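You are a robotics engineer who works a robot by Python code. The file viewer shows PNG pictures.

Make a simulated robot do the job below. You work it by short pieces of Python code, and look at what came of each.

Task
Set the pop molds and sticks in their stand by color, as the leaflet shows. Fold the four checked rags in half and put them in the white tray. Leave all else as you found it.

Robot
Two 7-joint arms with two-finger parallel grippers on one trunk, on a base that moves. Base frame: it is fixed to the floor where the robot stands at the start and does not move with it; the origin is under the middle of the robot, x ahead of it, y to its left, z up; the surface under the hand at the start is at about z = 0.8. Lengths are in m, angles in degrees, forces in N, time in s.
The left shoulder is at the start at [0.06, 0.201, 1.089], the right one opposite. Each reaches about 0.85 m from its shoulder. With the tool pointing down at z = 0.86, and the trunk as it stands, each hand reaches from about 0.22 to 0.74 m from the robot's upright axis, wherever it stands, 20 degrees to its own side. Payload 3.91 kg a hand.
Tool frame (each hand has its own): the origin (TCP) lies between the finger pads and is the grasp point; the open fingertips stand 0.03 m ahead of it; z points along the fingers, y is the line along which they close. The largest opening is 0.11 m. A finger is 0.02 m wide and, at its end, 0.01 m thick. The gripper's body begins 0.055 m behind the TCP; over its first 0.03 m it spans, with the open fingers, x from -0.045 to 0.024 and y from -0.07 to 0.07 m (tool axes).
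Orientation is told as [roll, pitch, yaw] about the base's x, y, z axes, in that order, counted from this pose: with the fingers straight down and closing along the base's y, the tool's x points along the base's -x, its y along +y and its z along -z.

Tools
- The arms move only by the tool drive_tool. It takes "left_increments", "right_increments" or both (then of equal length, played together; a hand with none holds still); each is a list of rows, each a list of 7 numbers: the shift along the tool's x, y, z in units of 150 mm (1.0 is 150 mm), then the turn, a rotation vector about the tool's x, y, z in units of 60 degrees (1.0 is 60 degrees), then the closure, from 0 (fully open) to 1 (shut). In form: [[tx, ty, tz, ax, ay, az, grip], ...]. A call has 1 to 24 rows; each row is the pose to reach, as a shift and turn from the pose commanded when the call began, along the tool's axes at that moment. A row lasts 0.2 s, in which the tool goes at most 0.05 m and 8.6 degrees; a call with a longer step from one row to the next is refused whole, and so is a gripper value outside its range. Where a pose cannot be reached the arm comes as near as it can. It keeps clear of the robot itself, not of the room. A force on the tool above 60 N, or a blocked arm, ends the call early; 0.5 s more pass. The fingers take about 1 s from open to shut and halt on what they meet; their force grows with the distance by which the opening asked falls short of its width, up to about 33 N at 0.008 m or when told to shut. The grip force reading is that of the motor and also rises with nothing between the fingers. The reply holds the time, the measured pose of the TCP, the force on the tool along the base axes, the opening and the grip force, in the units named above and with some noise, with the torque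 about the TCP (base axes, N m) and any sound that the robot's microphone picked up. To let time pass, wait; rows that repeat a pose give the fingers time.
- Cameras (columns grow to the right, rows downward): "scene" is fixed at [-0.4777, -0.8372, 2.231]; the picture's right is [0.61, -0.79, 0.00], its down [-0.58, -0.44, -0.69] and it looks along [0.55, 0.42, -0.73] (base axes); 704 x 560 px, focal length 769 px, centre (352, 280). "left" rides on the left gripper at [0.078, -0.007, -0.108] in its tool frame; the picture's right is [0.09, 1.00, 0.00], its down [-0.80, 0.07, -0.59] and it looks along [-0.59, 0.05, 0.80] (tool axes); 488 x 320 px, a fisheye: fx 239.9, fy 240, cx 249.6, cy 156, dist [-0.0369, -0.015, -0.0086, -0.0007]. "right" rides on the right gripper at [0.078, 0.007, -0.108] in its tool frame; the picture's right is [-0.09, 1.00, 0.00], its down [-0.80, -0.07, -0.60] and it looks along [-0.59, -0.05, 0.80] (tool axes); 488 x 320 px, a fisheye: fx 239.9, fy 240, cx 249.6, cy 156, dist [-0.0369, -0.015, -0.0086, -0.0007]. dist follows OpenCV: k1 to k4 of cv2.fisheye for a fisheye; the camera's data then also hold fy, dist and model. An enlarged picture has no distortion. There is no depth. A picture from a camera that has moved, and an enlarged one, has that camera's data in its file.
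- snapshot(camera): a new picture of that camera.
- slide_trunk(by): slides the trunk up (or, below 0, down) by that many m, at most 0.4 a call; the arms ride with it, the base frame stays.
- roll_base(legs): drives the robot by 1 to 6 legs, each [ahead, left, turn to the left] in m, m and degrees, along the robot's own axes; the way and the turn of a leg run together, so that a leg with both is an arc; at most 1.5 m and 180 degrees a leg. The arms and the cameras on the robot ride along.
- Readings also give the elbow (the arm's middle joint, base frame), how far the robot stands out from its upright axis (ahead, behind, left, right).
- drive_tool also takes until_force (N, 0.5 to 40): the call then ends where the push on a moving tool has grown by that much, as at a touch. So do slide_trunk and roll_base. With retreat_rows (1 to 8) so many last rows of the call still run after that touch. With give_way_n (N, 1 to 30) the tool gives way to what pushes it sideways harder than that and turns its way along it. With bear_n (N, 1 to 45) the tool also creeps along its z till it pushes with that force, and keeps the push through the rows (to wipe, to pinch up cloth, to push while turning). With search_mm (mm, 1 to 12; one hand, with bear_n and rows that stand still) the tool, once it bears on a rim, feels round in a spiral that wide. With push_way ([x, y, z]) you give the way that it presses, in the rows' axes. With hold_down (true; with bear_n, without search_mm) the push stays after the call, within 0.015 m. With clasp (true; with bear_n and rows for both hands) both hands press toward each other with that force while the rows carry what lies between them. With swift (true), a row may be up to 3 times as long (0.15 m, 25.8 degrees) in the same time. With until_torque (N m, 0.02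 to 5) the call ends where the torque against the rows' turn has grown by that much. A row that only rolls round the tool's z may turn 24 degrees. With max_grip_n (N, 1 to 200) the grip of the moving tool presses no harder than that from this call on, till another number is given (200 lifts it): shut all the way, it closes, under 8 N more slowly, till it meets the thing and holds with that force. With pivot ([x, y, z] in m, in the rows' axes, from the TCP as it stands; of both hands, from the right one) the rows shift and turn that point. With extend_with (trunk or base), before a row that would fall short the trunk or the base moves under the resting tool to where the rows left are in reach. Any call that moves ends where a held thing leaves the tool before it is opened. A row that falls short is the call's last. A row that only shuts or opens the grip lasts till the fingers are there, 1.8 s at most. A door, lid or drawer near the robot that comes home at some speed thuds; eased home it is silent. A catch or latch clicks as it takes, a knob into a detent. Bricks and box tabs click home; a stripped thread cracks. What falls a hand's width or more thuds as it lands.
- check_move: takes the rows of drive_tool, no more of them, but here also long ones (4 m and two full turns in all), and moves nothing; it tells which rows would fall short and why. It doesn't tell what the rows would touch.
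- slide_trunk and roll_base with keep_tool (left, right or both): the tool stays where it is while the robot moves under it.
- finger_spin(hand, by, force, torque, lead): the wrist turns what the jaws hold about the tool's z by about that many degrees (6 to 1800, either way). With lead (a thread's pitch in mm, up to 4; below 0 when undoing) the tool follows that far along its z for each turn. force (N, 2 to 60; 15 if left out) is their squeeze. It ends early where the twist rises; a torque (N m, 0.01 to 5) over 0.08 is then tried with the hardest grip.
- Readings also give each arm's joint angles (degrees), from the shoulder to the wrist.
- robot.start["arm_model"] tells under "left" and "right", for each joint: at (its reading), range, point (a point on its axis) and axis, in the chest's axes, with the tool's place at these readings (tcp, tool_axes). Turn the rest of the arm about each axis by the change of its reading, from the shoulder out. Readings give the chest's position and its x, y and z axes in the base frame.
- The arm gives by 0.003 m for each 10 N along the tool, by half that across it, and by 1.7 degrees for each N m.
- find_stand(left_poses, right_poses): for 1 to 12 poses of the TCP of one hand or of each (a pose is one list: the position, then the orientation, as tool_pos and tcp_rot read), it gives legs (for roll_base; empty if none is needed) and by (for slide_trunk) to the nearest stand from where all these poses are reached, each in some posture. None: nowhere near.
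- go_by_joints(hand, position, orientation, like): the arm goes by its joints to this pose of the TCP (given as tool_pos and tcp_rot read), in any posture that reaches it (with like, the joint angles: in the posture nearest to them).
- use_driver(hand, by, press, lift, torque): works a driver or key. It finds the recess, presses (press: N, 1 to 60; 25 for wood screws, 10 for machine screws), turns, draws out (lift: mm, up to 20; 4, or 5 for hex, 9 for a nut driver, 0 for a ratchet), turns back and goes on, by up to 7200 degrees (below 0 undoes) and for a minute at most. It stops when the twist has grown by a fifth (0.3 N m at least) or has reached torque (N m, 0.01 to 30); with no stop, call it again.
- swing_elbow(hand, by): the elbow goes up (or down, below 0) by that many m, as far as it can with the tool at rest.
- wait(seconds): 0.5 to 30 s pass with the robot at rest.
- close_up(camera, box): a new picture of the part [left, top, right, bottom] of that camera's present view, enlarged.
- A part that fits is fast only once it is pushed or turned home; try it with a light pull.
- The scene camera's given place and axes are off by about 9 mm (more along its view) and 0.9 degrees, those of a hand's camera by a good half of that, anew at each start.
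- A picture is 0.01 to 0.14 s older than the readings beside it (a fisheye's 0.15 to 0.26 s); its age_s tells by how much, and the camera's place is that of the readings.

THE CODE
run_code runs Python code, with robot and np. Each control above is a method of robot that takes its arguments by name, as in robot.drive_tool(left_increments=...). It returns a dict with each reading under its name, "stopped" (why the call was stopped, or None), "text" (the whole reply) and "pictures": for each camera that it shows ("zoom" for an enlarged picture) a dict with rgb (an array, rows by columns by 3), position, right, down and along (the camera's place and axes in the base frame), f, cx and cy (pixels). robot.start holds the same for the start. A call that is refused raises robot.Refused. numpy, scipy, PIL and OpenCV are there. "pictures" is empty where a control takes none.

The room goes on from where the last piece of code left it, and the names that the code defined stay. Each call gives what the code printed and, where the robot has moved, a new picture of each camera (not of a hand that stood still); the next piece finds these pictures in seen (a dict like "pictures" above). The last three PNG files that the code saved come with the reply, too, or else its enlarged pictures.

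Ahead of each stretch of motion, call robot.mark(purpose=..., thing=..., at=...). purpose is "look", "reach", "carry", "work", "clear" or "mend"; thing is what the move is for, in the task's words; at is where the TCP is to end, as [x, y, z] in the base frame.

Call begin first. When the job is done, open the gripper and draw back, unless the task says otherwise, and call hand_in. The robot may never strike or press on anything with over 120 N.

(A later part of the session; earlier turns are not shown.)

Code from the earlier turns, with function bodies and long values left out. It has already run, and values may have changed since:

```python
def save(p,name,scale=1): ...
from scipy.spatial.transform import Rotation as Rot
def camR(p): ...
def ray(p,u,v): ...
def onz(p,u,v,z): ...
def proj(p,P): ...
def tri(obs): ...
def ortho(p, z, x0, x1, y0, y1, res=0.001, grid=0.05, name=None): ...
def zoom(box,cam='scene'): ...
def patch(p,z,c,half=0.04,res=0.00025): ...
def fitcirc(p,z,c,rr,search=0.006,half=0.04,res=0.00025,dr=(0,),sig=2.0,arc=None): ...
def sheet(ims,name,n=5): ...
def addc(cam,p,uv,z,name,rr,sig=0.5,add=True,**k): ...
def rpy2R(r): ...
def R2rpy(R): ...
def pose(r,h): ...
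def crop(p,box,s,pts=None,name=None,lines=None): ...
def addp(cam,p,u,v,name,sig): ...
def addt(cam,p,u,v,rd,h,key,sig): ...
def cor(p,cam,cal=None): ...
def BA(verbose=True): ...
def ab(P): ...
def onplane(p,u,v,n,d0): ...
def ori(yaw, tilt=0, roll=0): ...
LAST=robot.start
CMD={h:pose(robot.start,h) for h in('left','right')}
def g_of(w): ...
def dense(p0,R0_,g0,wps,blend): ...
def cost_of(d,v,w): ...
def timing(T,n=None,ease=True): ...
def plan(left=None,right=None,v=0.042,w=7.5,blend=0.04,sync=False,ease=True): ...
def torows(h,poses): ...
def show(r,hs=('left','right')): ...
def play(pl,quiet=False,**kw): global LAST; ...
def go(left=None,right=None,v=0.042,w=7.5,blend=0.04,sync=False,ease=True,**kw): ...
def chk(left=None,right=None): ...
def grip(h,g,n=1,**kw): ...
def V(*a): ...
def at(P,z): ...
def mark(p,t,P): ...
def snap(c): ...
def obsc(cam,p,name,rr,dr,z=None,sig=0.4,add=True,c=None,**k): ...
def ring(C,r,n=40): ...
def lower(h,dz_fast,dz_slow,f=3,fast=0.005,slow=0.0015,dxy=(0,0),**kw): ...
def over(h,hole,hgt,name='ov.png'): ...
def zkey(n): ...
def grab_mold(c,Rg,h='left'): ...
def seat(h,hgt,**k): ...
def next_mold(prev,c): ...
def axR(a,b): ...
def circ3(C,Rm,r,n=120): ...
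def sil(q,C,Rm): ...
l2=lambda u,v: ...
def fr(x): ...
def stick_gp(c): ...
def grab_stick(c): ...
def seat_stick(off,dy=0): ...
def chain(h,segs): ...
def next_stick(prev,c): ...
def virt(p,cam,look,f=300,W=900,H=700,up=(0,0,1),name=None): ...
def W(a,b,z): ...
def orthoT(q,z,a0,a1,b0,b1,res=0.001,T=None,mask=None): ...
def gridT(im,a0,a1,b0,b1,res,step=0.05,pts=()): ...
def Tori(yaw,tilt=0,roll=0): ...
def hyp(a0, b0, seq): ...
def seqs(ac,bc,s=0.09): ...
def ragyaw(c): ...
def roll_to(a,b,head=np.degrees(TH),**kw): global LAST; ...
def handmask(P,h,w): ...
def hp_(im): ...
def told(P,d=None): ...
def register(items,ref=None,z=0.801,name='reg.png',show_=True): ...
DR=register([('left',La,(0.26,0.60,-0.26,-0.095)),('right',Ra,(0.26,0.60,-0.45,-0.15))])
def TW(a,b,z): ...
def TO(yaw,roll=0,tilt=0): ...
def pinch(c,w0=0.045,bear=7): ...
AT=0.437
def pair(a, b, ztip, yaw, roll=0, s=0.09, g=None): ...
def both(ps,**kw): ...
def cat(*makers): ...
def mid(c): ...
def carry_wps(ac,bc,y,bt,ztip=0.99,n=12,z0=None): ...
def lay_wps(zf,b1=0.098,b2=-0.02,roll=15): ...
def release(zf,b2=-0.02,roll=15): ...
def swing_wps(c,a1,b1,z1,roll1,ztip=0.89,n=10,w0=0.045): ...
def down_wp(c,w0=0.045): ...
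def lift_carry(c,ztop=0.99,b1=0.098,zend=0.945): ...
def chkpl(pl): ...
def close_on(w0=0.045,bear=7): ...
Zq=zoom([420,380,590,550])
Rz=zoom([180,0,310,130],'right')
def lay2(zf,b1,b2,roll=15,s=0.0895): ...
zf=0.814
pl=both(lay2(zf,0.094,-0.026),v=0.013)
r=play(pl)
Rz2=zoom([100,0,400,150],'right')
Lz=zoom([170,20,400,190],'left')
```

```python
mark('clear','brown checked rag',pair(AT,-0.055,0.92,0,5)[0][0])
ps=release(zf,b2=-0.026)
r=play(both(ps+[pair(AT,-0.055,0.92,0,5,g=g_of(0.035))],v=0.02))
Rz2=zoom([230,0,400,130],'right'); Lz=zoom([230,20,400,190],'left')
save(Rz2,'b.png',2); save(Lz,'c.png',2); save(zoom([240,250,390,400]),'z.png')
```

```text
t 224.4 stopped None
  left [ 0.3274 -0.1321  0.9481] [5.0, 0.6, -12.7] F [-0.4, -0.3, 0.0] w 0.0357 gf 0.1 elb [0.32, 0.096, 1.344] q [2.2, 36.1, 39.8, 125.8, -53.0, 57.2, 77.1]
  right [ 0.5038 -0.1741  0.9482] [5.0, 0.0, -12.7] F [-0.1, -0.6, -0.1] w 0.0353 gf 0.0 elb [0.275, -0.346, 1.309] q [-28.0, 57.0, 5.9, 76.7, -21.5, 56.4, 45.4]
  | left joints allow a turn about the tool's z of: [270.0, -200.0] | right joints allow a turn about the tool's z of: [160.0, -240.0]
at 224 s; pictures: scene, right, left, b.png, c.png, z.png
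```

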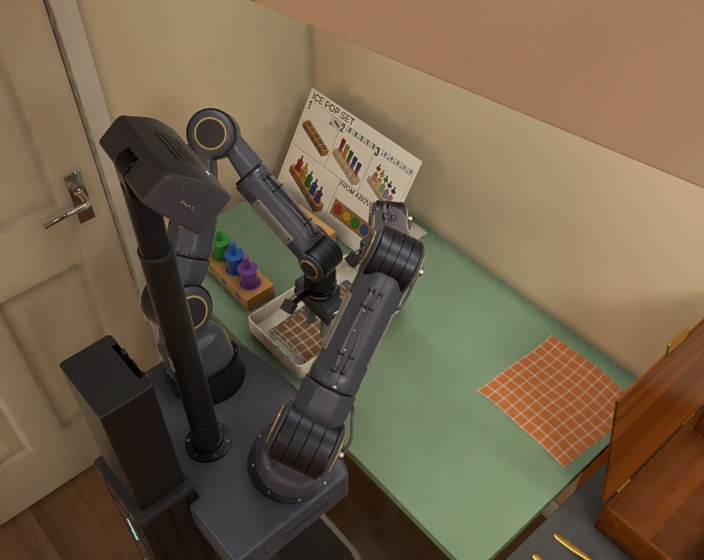

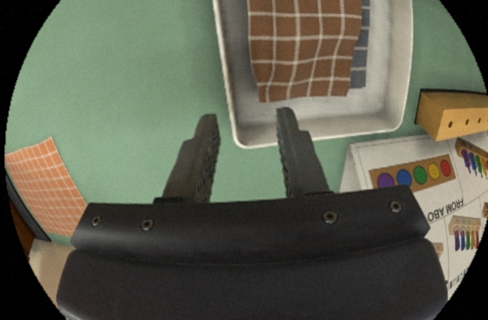

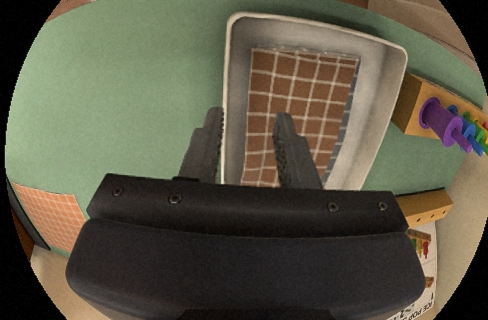

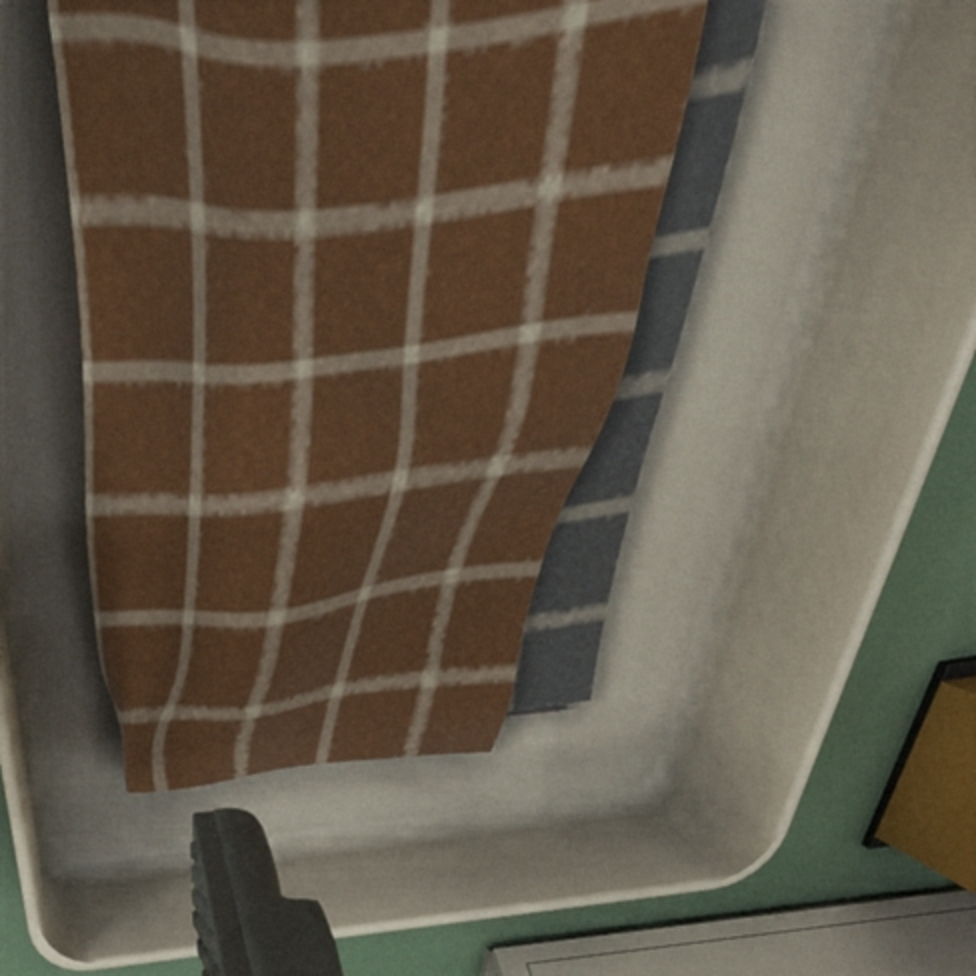

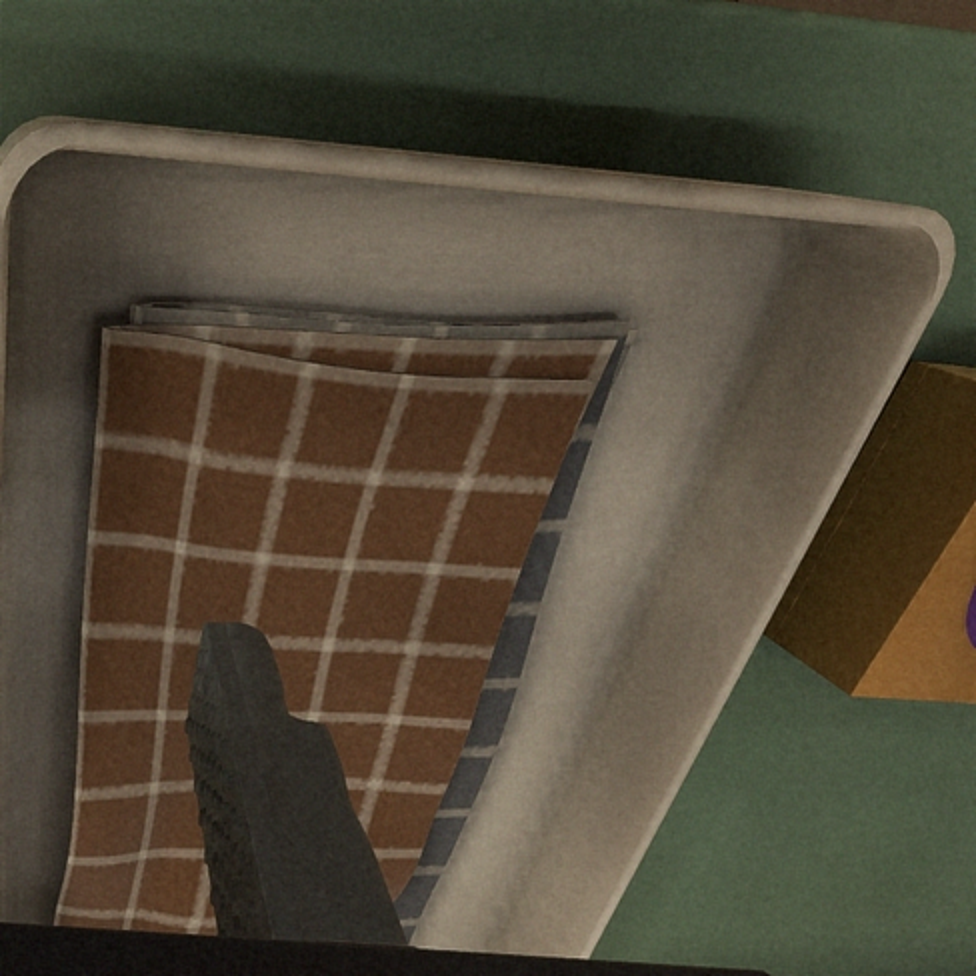

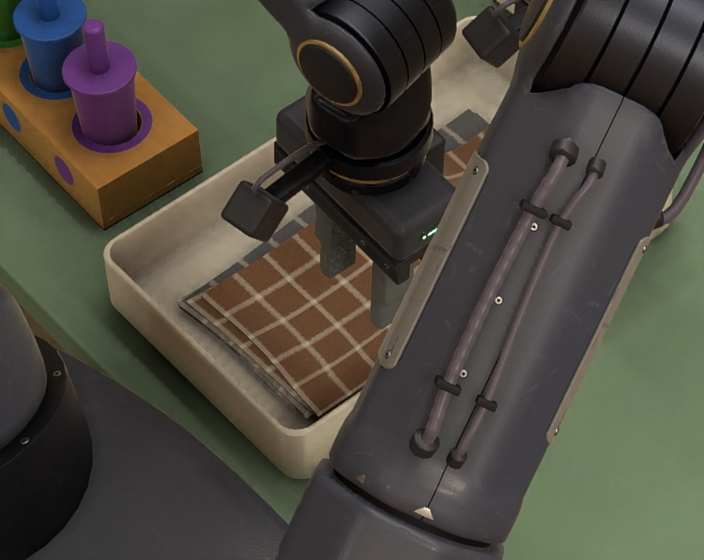

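```python
Lf=zoom([290,120,360,190],'left'); Rf=zoom([280,10,380,110],'right')
save(Lf,'a.png',2); save(Rf,'b.png',2)
box=(0.43,0.59,-0.06,0.11)
rows=[]
for z in(0.815,0.83):
    rows+= [gridT(orthoT(cor(P,h),z,*box,res=0.0004,T=told),*box,0.0004,step=0.02) for P,h in((Lf,'left'),(Rz2,'right'))]
sheet(rows,'c.png',4)
```

```text
at 224 s; pictures: a.png, b.png, c.png
```

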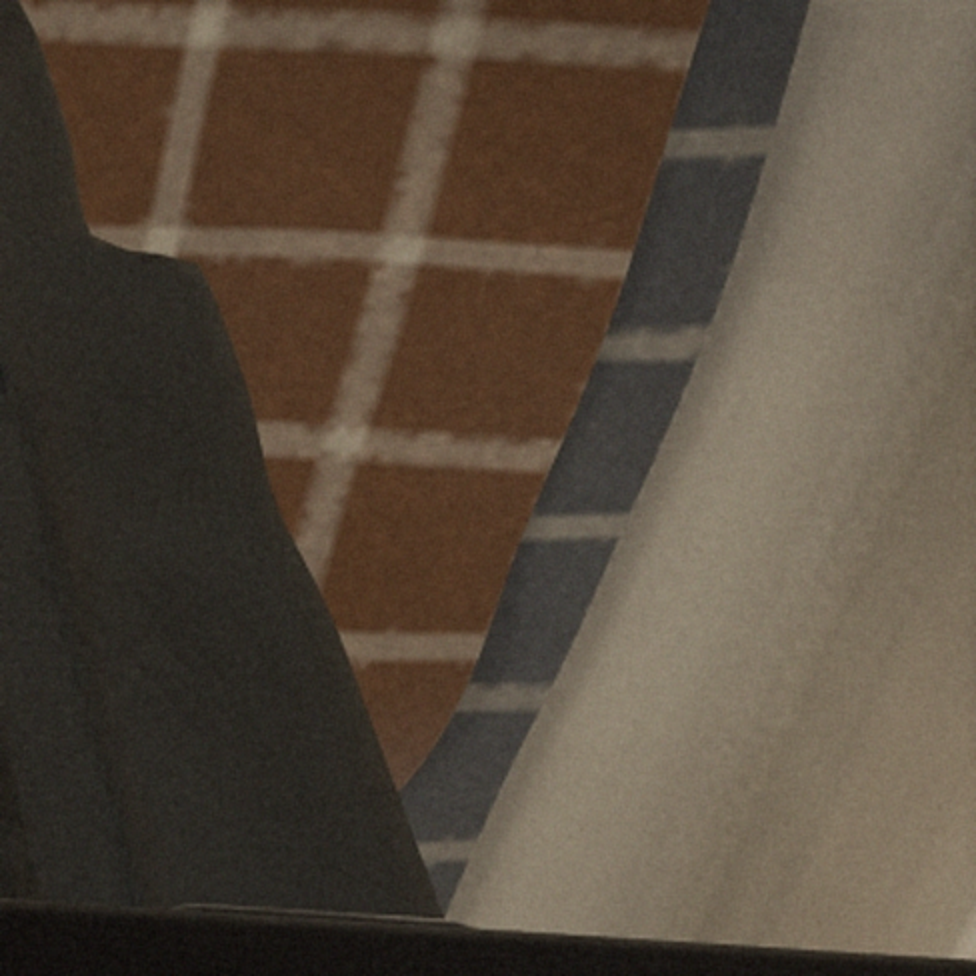

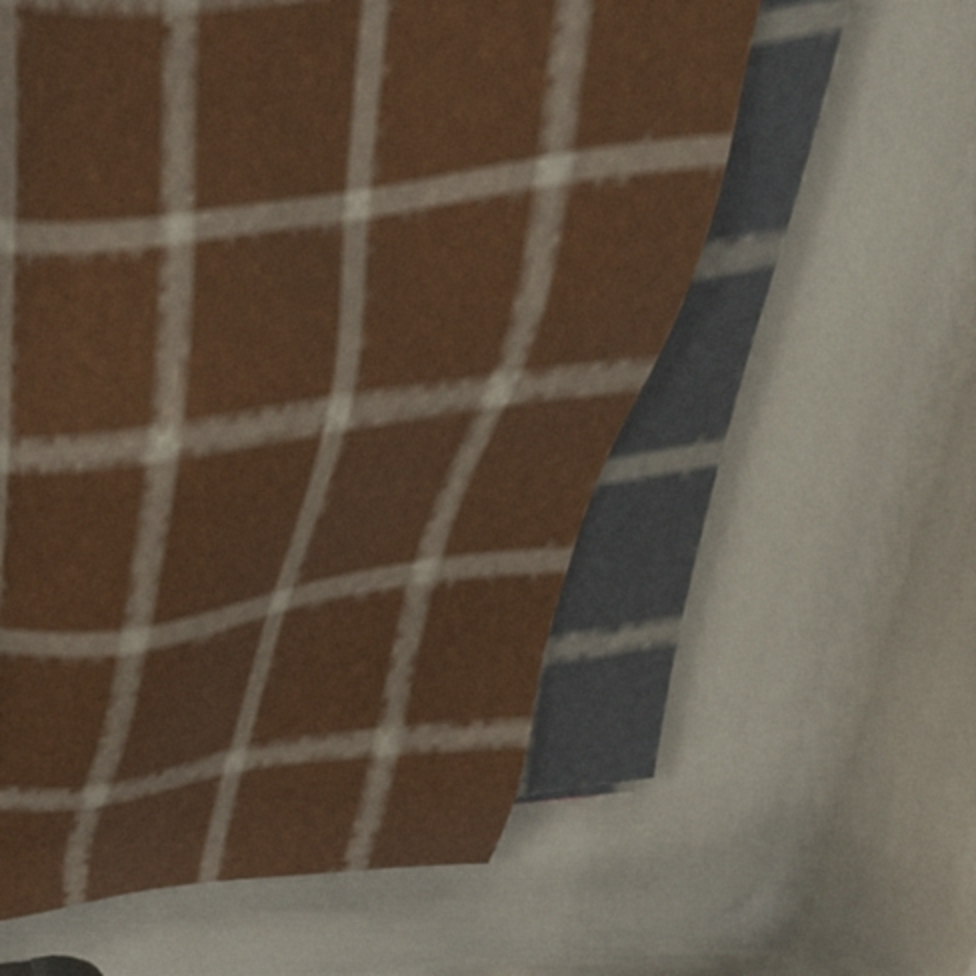

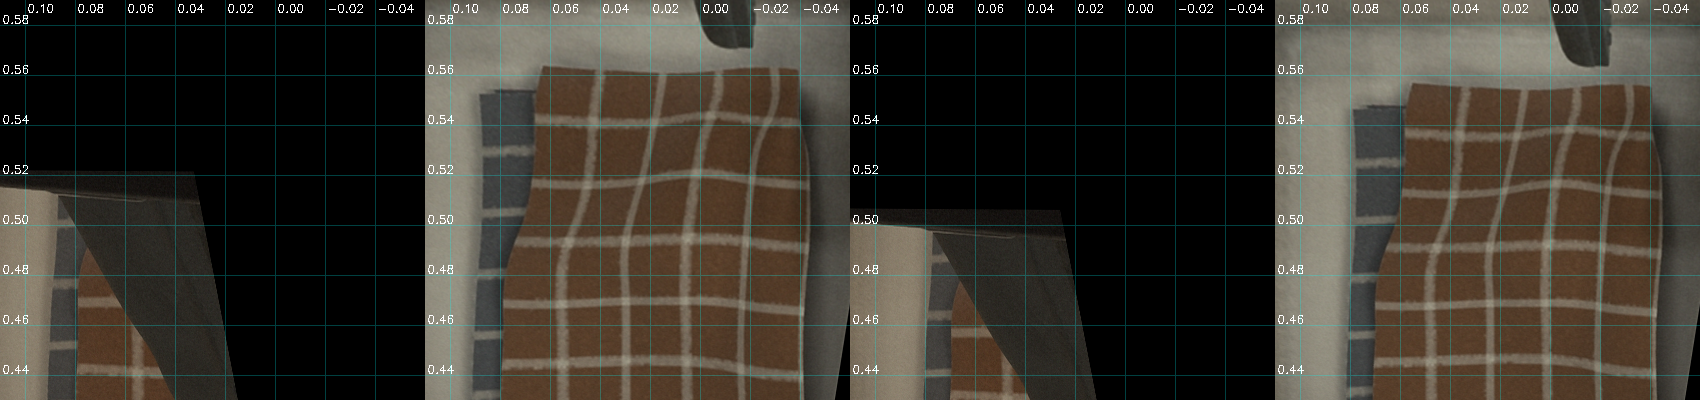

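```python
q=cor(Zq,'scene'); wz=0.9896+0.205
print('wrist',ab(V(0.2591,-0.6488,wz))-V(DR[0],DR[1],0),'connector',ab(onz(q,510,122,wz)),'hub',ab(onz(q,495,115,wz)))
n=8; ps=[pair(AT+(0.61-AT)*f,-0.055+(-0.13+0.055)*f,0.92-0.02*f,-78*f,5*(1-f),g=g_of(0.035+0.01*min(1,3*f)))+(0.02,) for f in np.linspace(0,1,n+1)[1:]]
pl=both(ps,v=0.036,w=7.5); assert chkpl(pl)
mark('reach','orange checked rag',TW(0.682,-0.39,0.837))
r=play(pl)
Lg=zoom([90,0,290,150],'left'); save(Lg,'a.png',2); Zt=zoom([240,250,410,385]); save(Zt,'z.png')
```

```text
wrist [ 0.3905 -0.5747  1.1946] connector [ 0.3751 -0.6201  1.1946] hub [ 0.3728 -0.6128  1.1946]
12 rows: every row is in reach
t 227.3 stopped None
  left [ 0.569  -0.1702  0.9265] [-0.7, 0.2, -90.7] F [-0.5, -0.1, 0.2] w 0.0448 gf 0.1 elb [0.414, 0.087, 1.217] q [12.0, 62.3, 45.5, 76.3, -61.9, 74.9, -31.6]
  right [ 0.5676 -0.3531  0.929 ] [0.2, -0.1, -90.8] F [0.0, -0.3, 0.0] w 0.0452 gf 0.1 elb [0.292, -0.376, 1.287] q [-20.4, 59.4, -13.8, 65.2, -8.9, 60.6, 95.8]
  | left joints allow a turn about the tool's z of: [140.0, -270.0] | right joints allow a turn about the tool's z of: [100.0, -290.0]
at 227 s; pictures: scene, right, left, a.png, z.png
```

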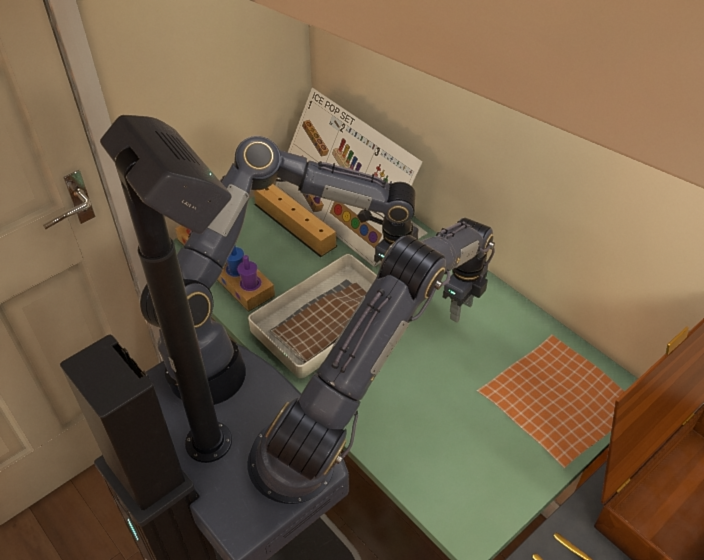

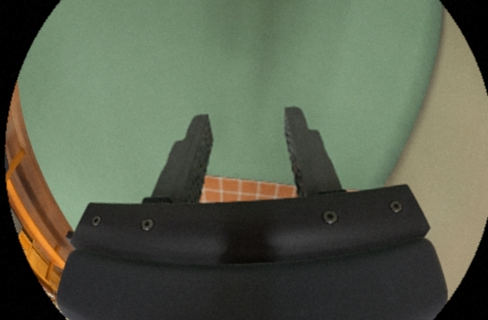

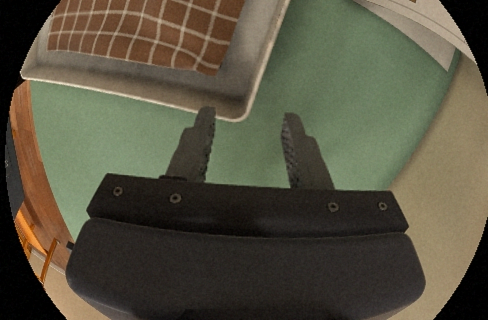

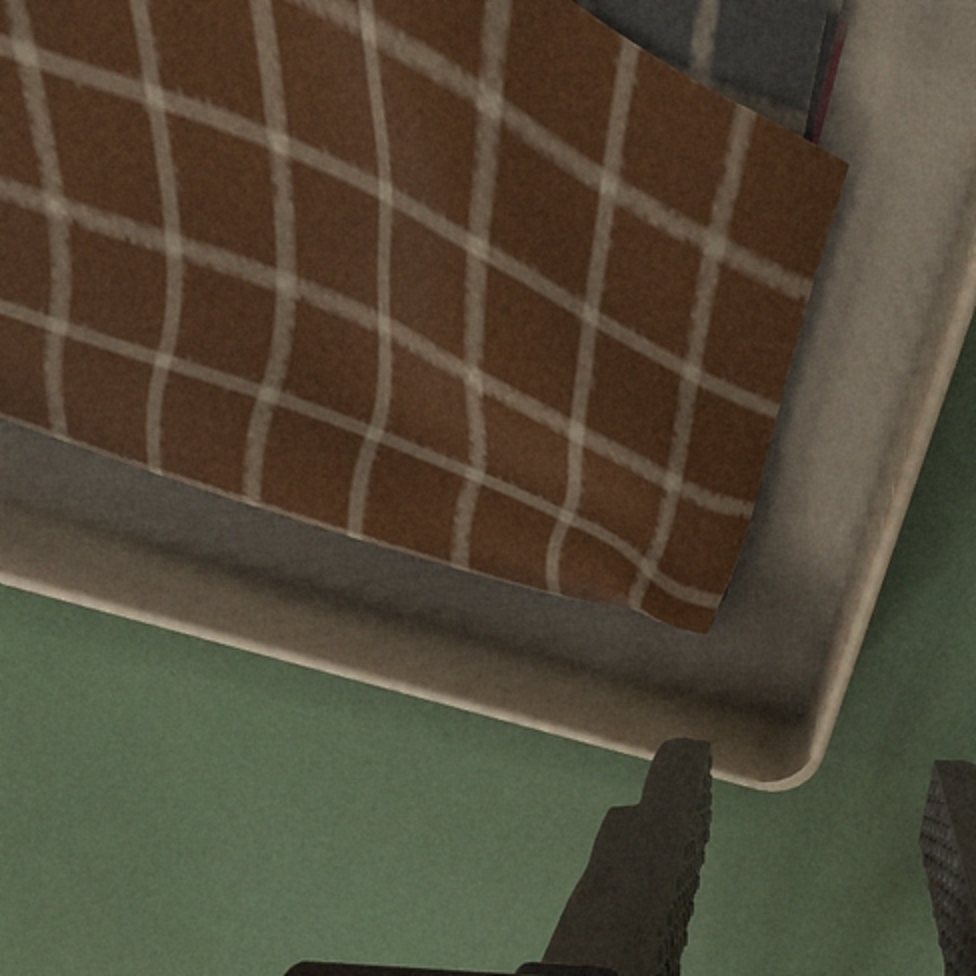

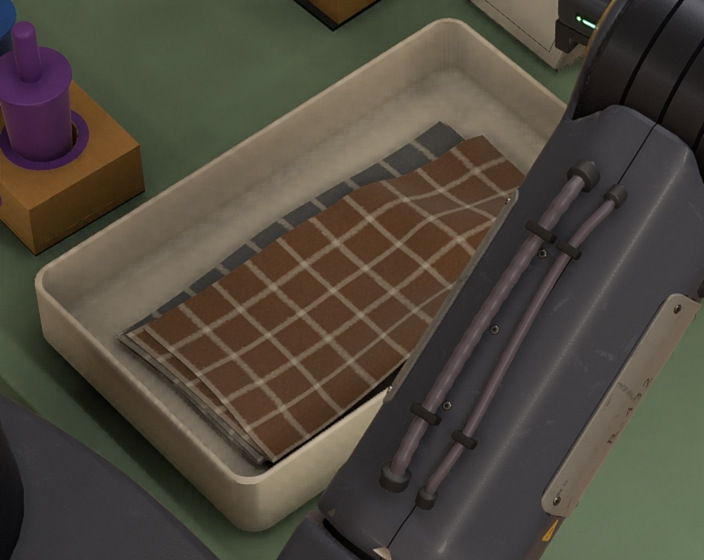

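```python
A_={0:[(848,164),(810,291),(778,412),(750,510),(718,601),(710,632)],1:[(746,110),(713,245),(692,374),(673,487),(648,574),(635,606)],2:[(630,44),(608,185),(590,317),(577,436),(568,518),(555,592)],3:[None,(490,102),(481,251),(473,377),(477,478),(461,567)],4:[None,(370,30),(385,193),(384,322),(375,434),(355,535)],5:[None,None,(279,146),(289,288),(268,396),(252,498)],6:[None,None,(153,97),(174,246),(165,361),None]}
B_={0:[(492,750),(412,755),(322,762),(241,774),(160,789),(129,792)],1:[(513,676),(428,681),(338,692),(252,712),(167,716),(122,717)],2:[(537,570),(452,577),(365,595),(276,618),(190,620),(98,618)],3:[(586,458),(498,467),(400,481),(294,498),(194,504),(89,505)],4:[(634,322),(531,333),(412,354),(304,368),(199,374),(85,372)],5:[None,(550,187),(425,209),(305,224),(197,219),(76,210)],6:[None,(573,17),(437,38),(308,51),(190,41),None]}
qa,qb=cor(Lg,'left'),cor(Rz2,'right')
def untold(P): c=W(0.45,-0.25,0); return (np.asarray(P)-c-W(DR[0],DR[1],0))@Rot.from_euler('z',DR[2]).as_matrix()+c
for i in A_:
    s=''
    for a,b in zip(A_[i],B_[i]):
        if a and b: X,e=tri([(qa,a[0]/2,a[1]/2),(qb,b[0]/2,b[1]/2)]); s+='(%.0f,%4.0f,%.0f) '%tuple(ab(untold(X))*1000)
        else: s+=' '*15
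    print(i,s)
print('gray corner', ab(untold(tri([(qa,832/2,10/2),(qb,560/2,706/2)])[0])))
Lh=zoom([170,0,260,80],'left'); save(Lh,'a.png',2)
Zt2=zoom([320,265,380,320]); save(Zt2,'z.png')
```

```text
0 (564,  64,813) (563,  41,814) (562,  16,813) (561,  -8,816) (558, -31,824) (558, -39,825) 
1 (542,  64,817) (540,  42,818) (540,  17,818) (541,  -7,824) (538, -29,826) (537, -39,825) 
2 (517,  67,815) (516,  45,816) (516,  21,822) (517,  -2,828) (516, -22,824) (514, -43,820) 
3                (493,  50,821) (493,  26,824) (493,   2,826) (492, -20,821) (490, -43,822) 
4                (468,  54,818) (470,  30,816) (469,   6,817) (468, -18,821) (465, -42,827) 
5                               (446,  31,811) (446,   6,813) (443, -17,820) (440, -41,825) 
6                               (421,  31,810) (421,   6,811) (418, -17,817)                
gray corner [0.5548 0.0838 0.81  ]
at 227 s; pictures: a.png, z.png
```

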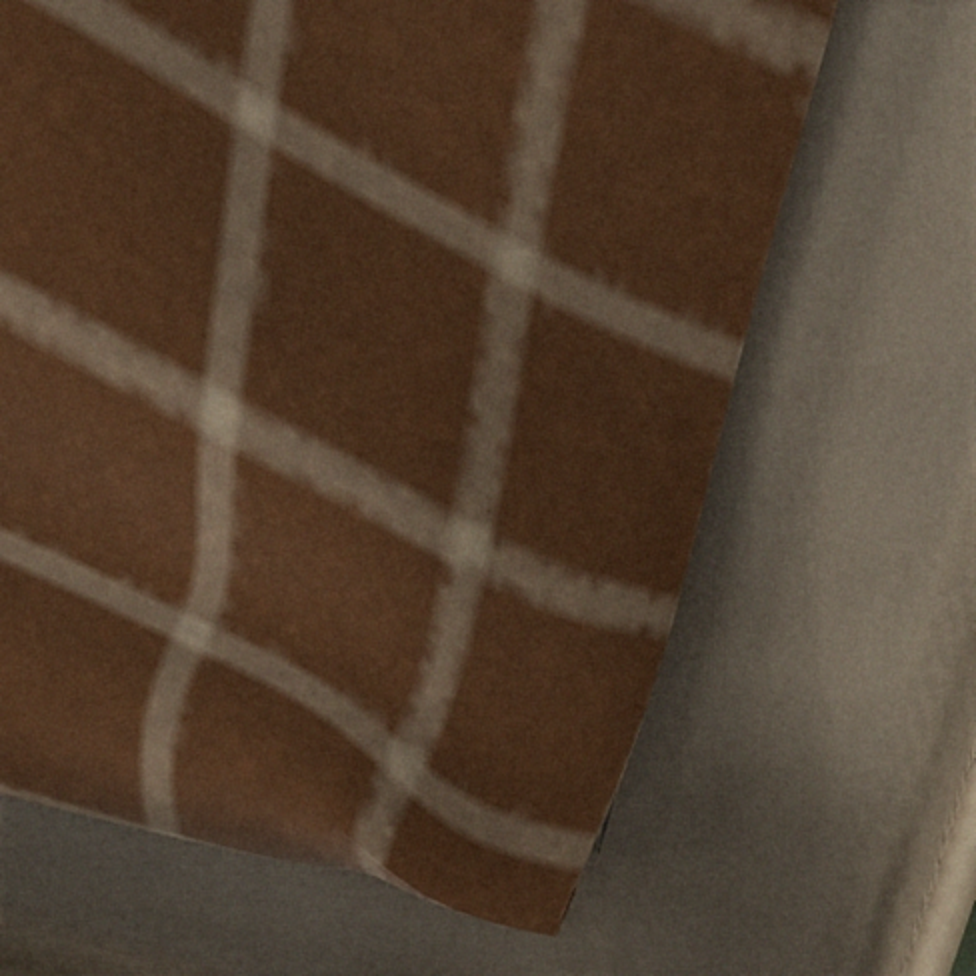

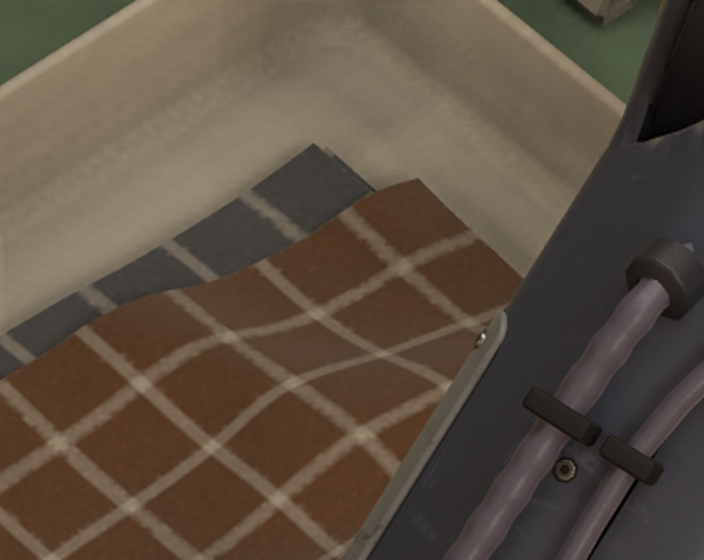

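```python
Lk=zoom([40,0,150,100],'left'); save(Lk,'a.png',2)
Zt3=zoom([270,315,345,375]); save(Zt3,'z.png',2)
import glob,os
print(sorted(glob.glob('*zoom*'))[-14:])
```

```text
[]
at 227 s; pictures: a.png, z.png
```

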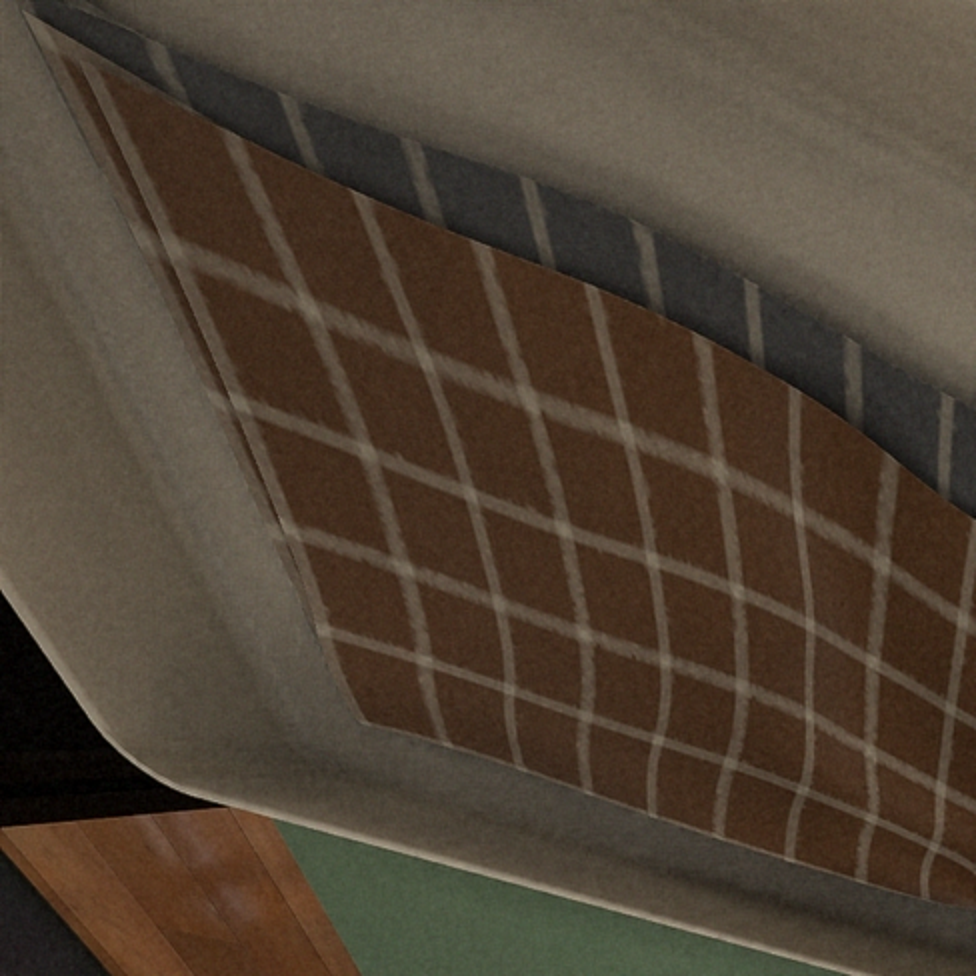

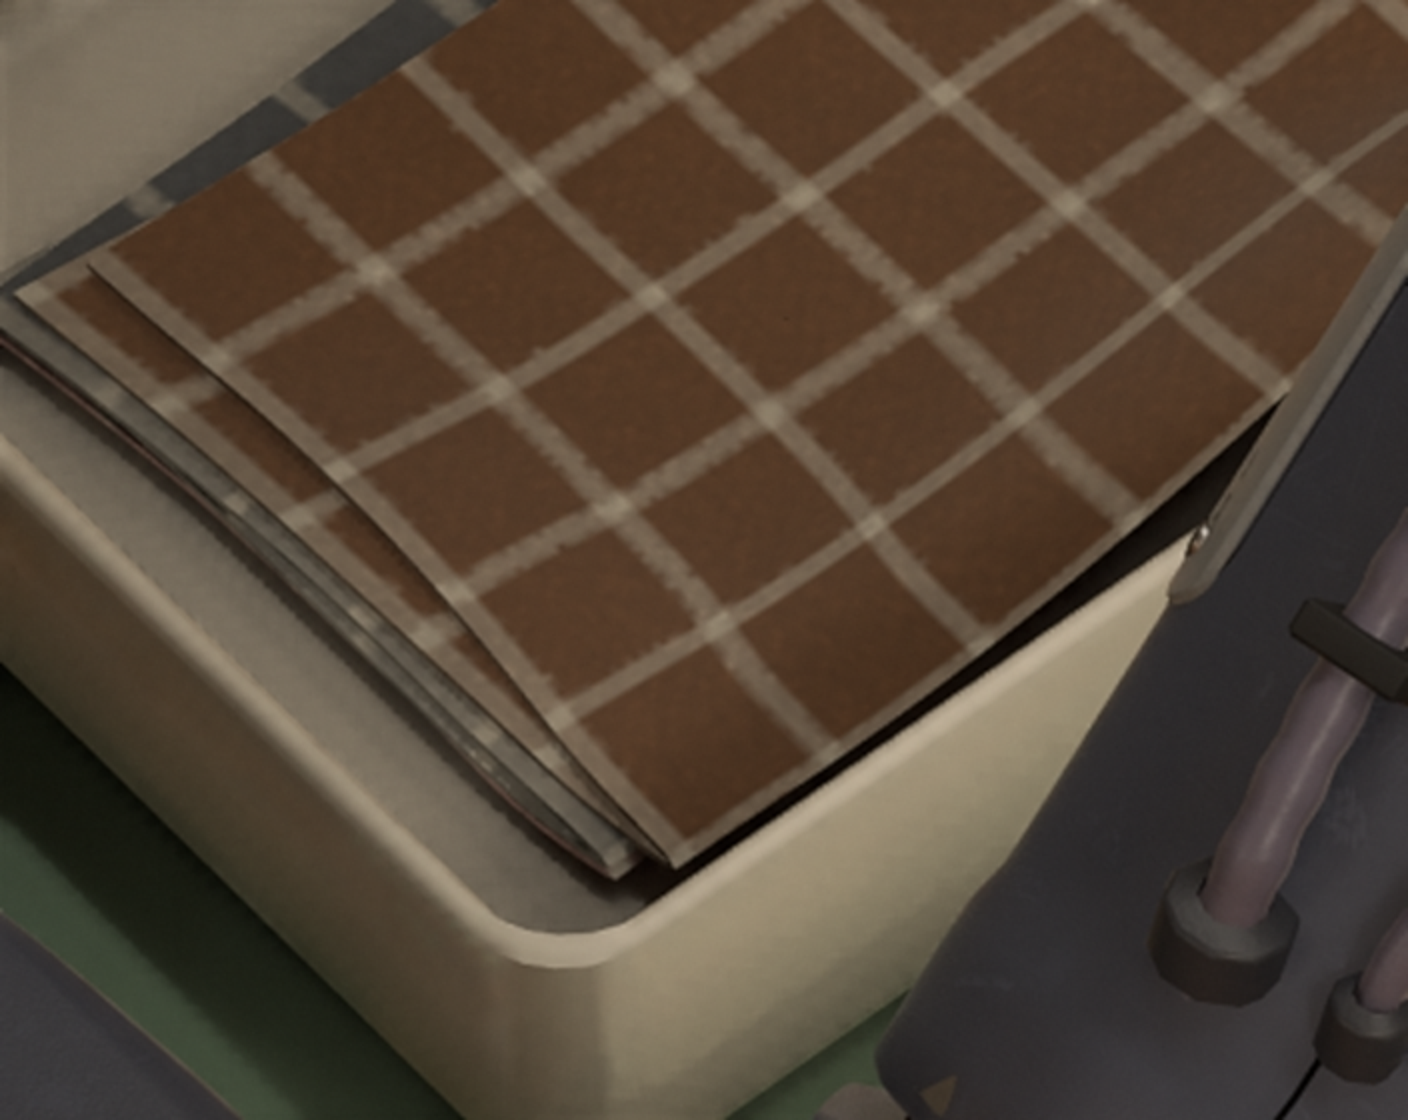

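```python
qa,qb=cor(Lk,'left'),cor(Lz,'left')
K1=[(362,722),(441,743),(518,767),(586,790),(652,816),(719,836),(790,861),(861,881)];K2=[(102,327),(98,440),(90,540),(85,630),(81,717),(77,795),(69,862),(60,912)]
for a,b in zip(K1,K2): X,e=tri([(qa,a[0]/2,a[1]/2),(qb,b[0]/2,b[1]/2)]); print(ab(untold(X)),np.round(e,4))
K1=[(324,631),(424,660),(509,690),(586,716),(659,741),(731,766),(801,791)];K2=[(213,350),(200,455),(180,548),(169,633),(163,718),(158,789),(150,855)]
print('j4'); 
for a,b in zip(K1,K2): X,e=tri([(qa,a[0]/2,a[1]/2),(qb,b[0]/2,b[1]/2)]); print(ab(untold(X)),np.round(e,4))
print('gray corner',ab(untold(onz(qb,132/2,305/2,0.812))), 'rim',ab(untold(onz(qb,4,110,0.847))),ab(untold(onz(qa,300,455,0.847))),ab(untold(onz(qa,150,413,0.847))))
for s in(0.08,0.075,0.07):
    ps=[pair(0.55,-0.08,0.9,-45,s=0.09),pair(0.44,-0.035,0.88,0,s=s),pair(0.44,-0.035,0.815,0,s=s)]
    print(s); chk(left=[p[0] for p in ps],right=[p[1] for p in ps])
```

```text
[ 0.3154 -0.0435  0.8125] [0.0003 0.0003]
[ 0.3406 -0.0422  0.8135] [0.0004 0.0004]
[ 0.3657 -0.0421  0.8147] [0.0004 0.0004]
[ 0.39   -0.0417  0.8177] [0.0003 0.0003]
[ 0.4148 -0.0417  0.8226] [0.0002 0.0002]
[ 0.4397 -0.0408  0.8257] [0.0001 0.0001]
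[ 0.4648 -0.0416  0.8266] [0.0001 0.0001]
[ 0.4893 -0.0425  0.8227] [0.0001 0.0001]
j4
[ 0.3183 -0.0176  0.8146] [0.0001 0.0001]
[ 0.3434 -0.0167  0.812 ] [0.0005 0.0005]
[ 0.368  -0.0179  0.8118] [0.0001 0.0001]
[ 0.3923 -0.0178  0.8131] [0.0001 0.0001]
[ 0.4179 -0.0171  0.8169] [0.0005 0.0005]
[ 0.4423 -0.0164  0.8189] [0.0012 0.0012]
[ 0.4668 -0.0164  0.821 ] [0.0015 0.0015]
gray corner [ 0.3106 -0.0373  0.812 ] rim [ 0.2924 -0.0672  0.847 ] [ 0.408  -0.0721  0.847 ] [ 0.3194 -0.0711  0.847 ]
0.08
every row is in reach
0.075
every row is in reach
0.07
every row is in reach
at 227 s; pictures: scene
```

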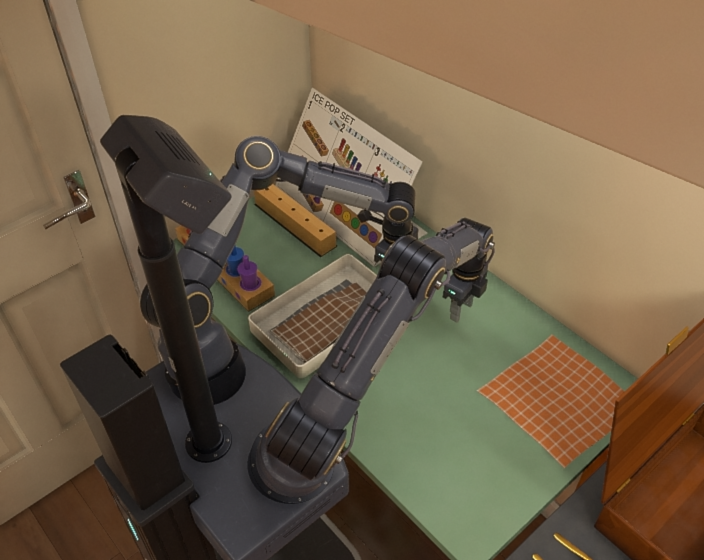

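```python
AM=0.437; SM=0.071; W0=0.021
n=7; ps=[pair(0.61+(AM-0.61)*f,-0.13+(-0.0375+0.13)*f,0.90-0.015*f,-78*(1-f),5*f,s=0.09+(SM-0.09)*f,g=g_of(0.045+(W0-0.045)*min(1,2*f)))+(0.02,) for f in np.linspace(0,1,n+1)[1:]]
pl=both(ps+[pair(AM,-0.0375,0.855,0,5,s=SM)],v=0.03,w=7.5); assert chkpl(pl)
mark('mend','brown checked rag',pair(AM,-0.0375,0.811,0,5,s=SM)[0][0])
r=play(pl)
def fingerview(h,box=(190,30,310,150),name=None,zs=(0.812,)):
    P=zoom(list(box),h); q=cor(P,h); t,Q=pose(LAST,h); w=LAST[h+'_gripper_width']; tip=t+0.03*Q[:,2]; Ls=[]
    for z in zs:
        for s in(-1,1):
            Ls.append(proj(q,np.array([tip+V(0,0,z-tip[2])+Q@V(x,s*y,0) for x,y in((.01,w/2),(.01,w/2+.01),(-.01,w/2+.01),(-.01,w/2),(.01,w/2))])))
    return P,crop(P,(0,0,488,488),2,lines=Ls,name=name)
Pl,a=fingerview('left',zs=(0.815,)); Pr,b=fingerview('right',zs=(0.821,)); sheet([a,b],'c.png')
for P,h,bx,z in((Pl,'left',(0.32,0.42,-0.085,0.015),0.815),(Pr,'right',(0.45,0.55,-0.085,0.015),0.822)):
    print(h,ab(untold(pose(LAST,h)[0]+0.03*pose(LAST,h)[1][:,2])))
sheet([gridT(orthoT(cor(P,h),z,*bx,res=0.00025,T=told),*bx,0.00025,step=0.01) for P,h,bx,z in((Pl,'left',(0.30,0.40,-0.085,0.015),0.815),(Pr,'right',(0.45,0.55,-0.085,0.015),0.822),(Pl,'left',(0.30,0.40,-0.085,0.015),0.847),(Pr,'right',(0.45,0.55,-0.085,0.015),0.847))],'t.png',4)
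```

```text
13 rows: every row is in reach
t 230.4 stopped None
  left [ 0.3491 -0.1187  0.8829] [4.9, 0.3, -12.5] F [-0.3, -0.3, 0.1] w 0.0224 gf 0.1 elb [0.359, 0.085, 1.307] q [4.3, 45.3, 31.6, 125.6, -67.0, 50.2, 82.0]
  right [ 0.4893 -0.1524  0.8826] [4.8, -0.1, -13.0] F [-0.2, -0.8, 0.2] w 0.0209 gf 0.1 elb [0.294, -0.323, 1.283] q [-29.5, 63.5, 4.4, 79.5, -23.4, 47.5, 49.7]
  | left joints allow a turn about the tool's z of: [260.0, -200.0] | right joints allow a turn about the tool's z of: [160.0, -240.0]
left [ 0.3658 -0.0356  0.853 ]
right [ 0.5102 -0.0382  0.8527]
at 230 s; pictures: scene, right, left, c.png, t.png
```

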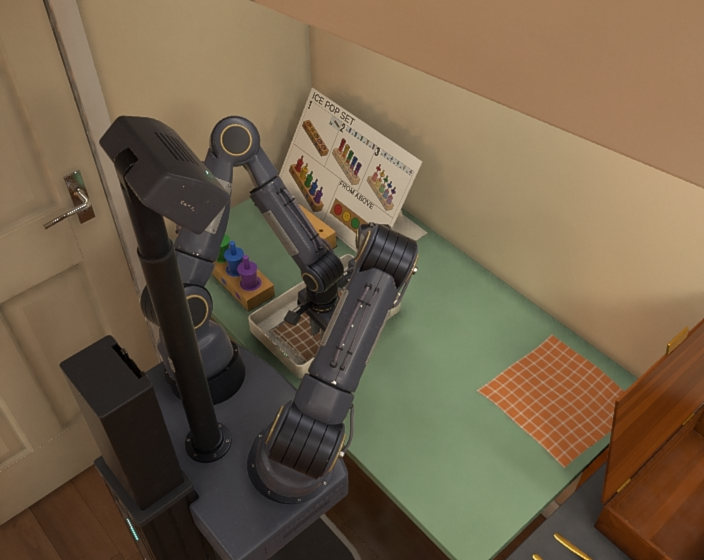

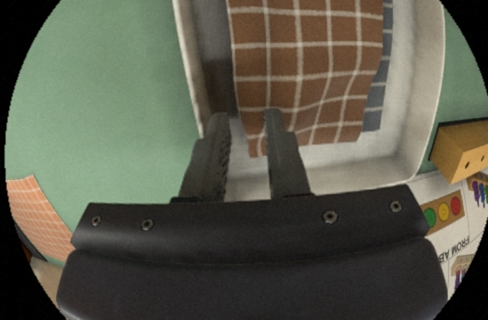

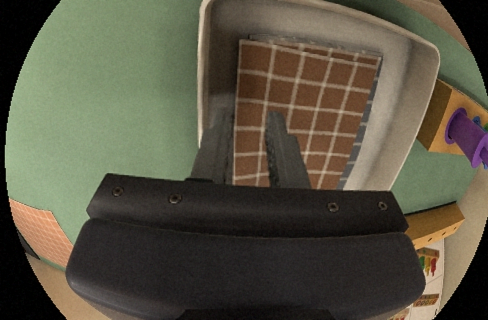

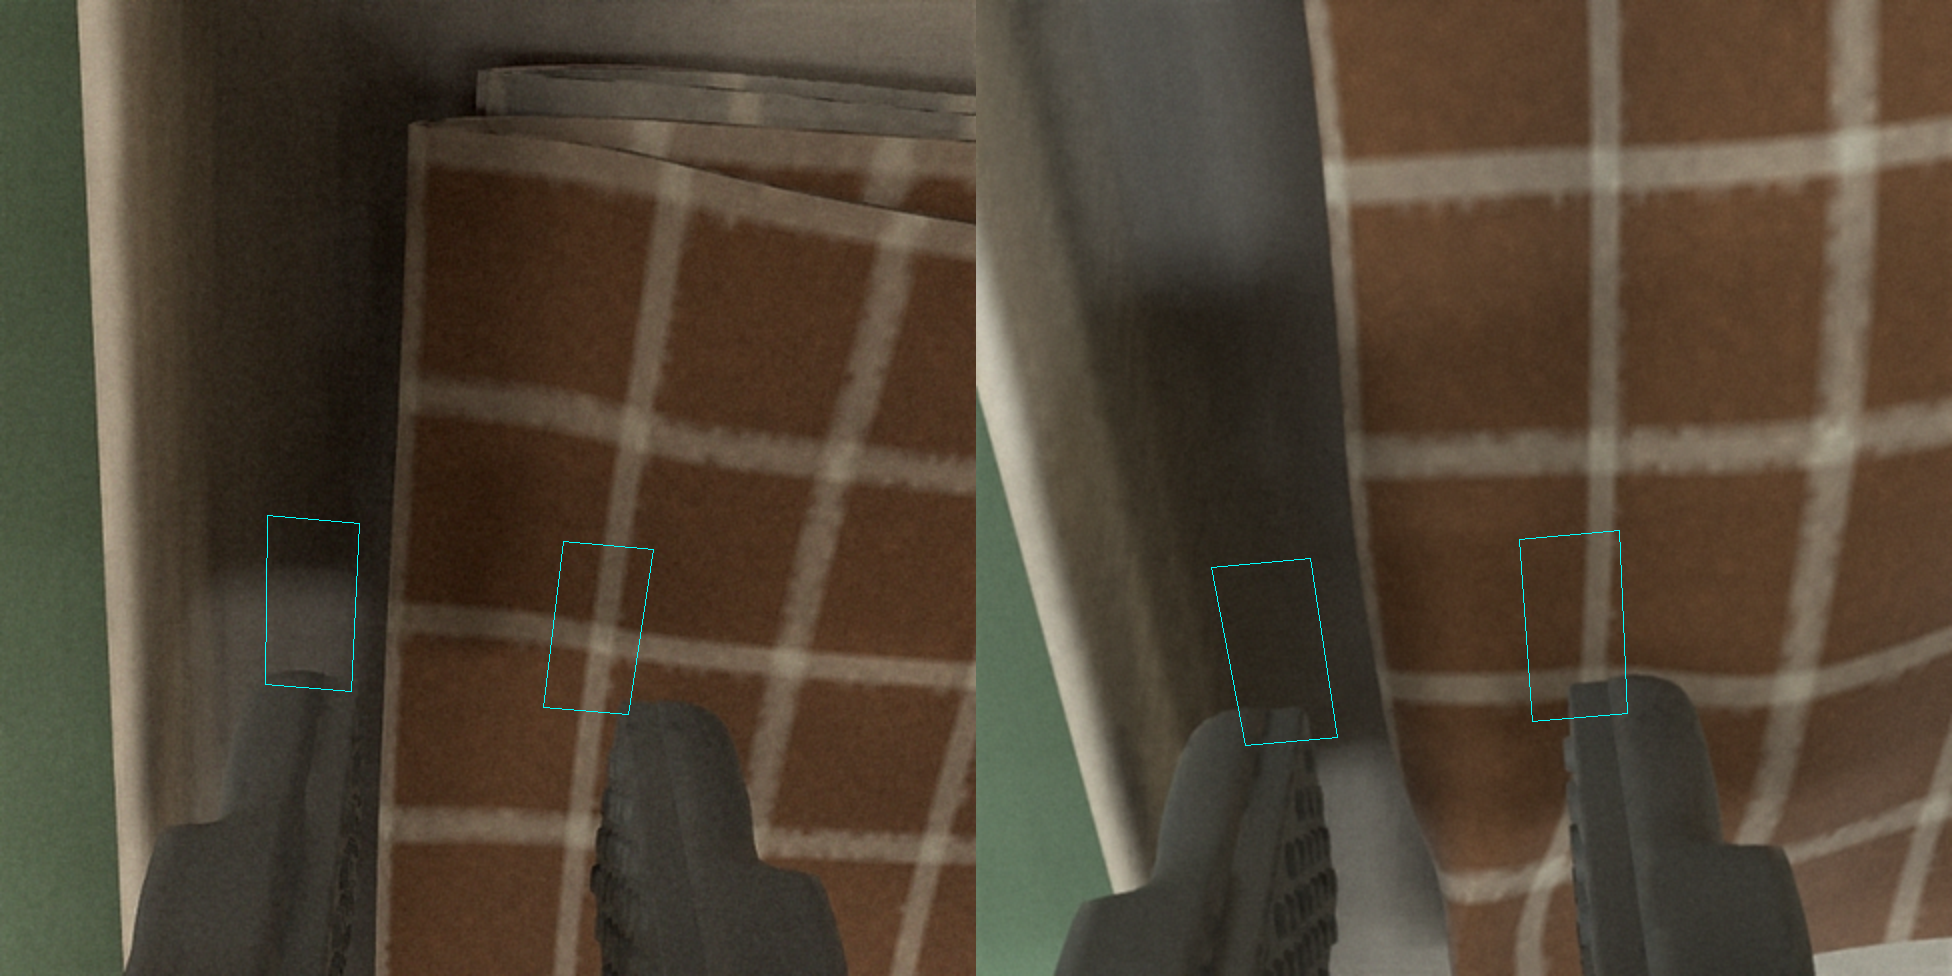

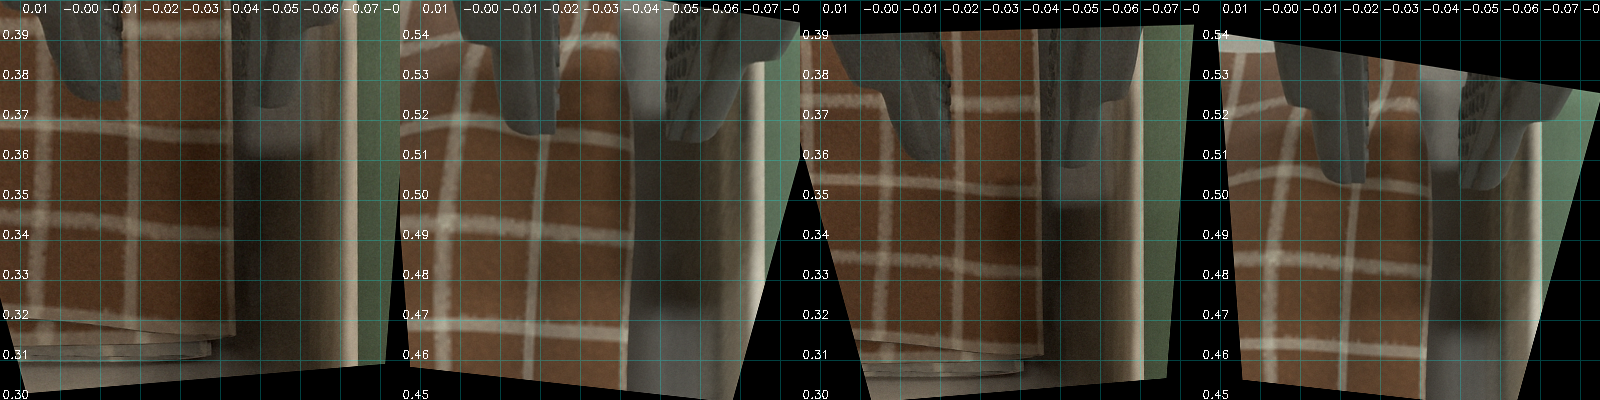

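```python
def tipT(h): t,Q=pose(LAST,h); return ab(untold(t+0.03*Q[:,2]))
def tipmove(h,b,z,g=None,da=0):
    d=V(da,b-tipT(h)[1],z-tipT(h)[2]); return (CMD[h][0]+W(*d),CMD[h][1],g)
pl=plan(left=[tipmove('left',-0.0378,0.84,g_of(0.0178)),tipmove('left',-0.0378,0.8135)],right=[tipmove('right',-0.0383,0.84,g_of(0.0175)),tipmove('right',-0.0383,0.8135)],v=0.004,blend=0.003)
r=play(pl,until_force=4); print(tipT('left'),tipT('right'))
Pl=zoom([200,60,300,160],'left');Pr=zoom([195,60,295,160],'right'); sheet([crop(P,(0,0,488,488),2) for P in(Pl,Pr)],'c.png')
```

```text
t 233.3 stopped None
  left [ 0.3488 -0.1208  0.8429] [4.9, 0.3, -12.5] F [-0.2, -0.3, 0.2] w 0.0194 gf 0.0 elb [0.381, 0.064, 1.283] q [2.5, 51.8, 26.1, 124.8, -74.9, 46.1, 87.8]
  right [ 0.4893 -0.153   0.8436] [5.1, -0.4, -13.0] F [0.3, -0.4, -0.1] w 0.0179 gf 0.0 elb [0.306, -0.317, 1.262] q [-28.8, 67.7, 3.2, 79.5, -24.1, 42.6, 49.9]
  | left joints allow a turn about the tool's z of: [260.0, -210.0] | right joints allow a turn about the tool's z of: [160.0, -240.0]
[ 0.3659 -0.0377  0.813 ] [ 0.5105 -0.0386  0.8137]
at 233 s; pictures: scene, right, left, c.png
```

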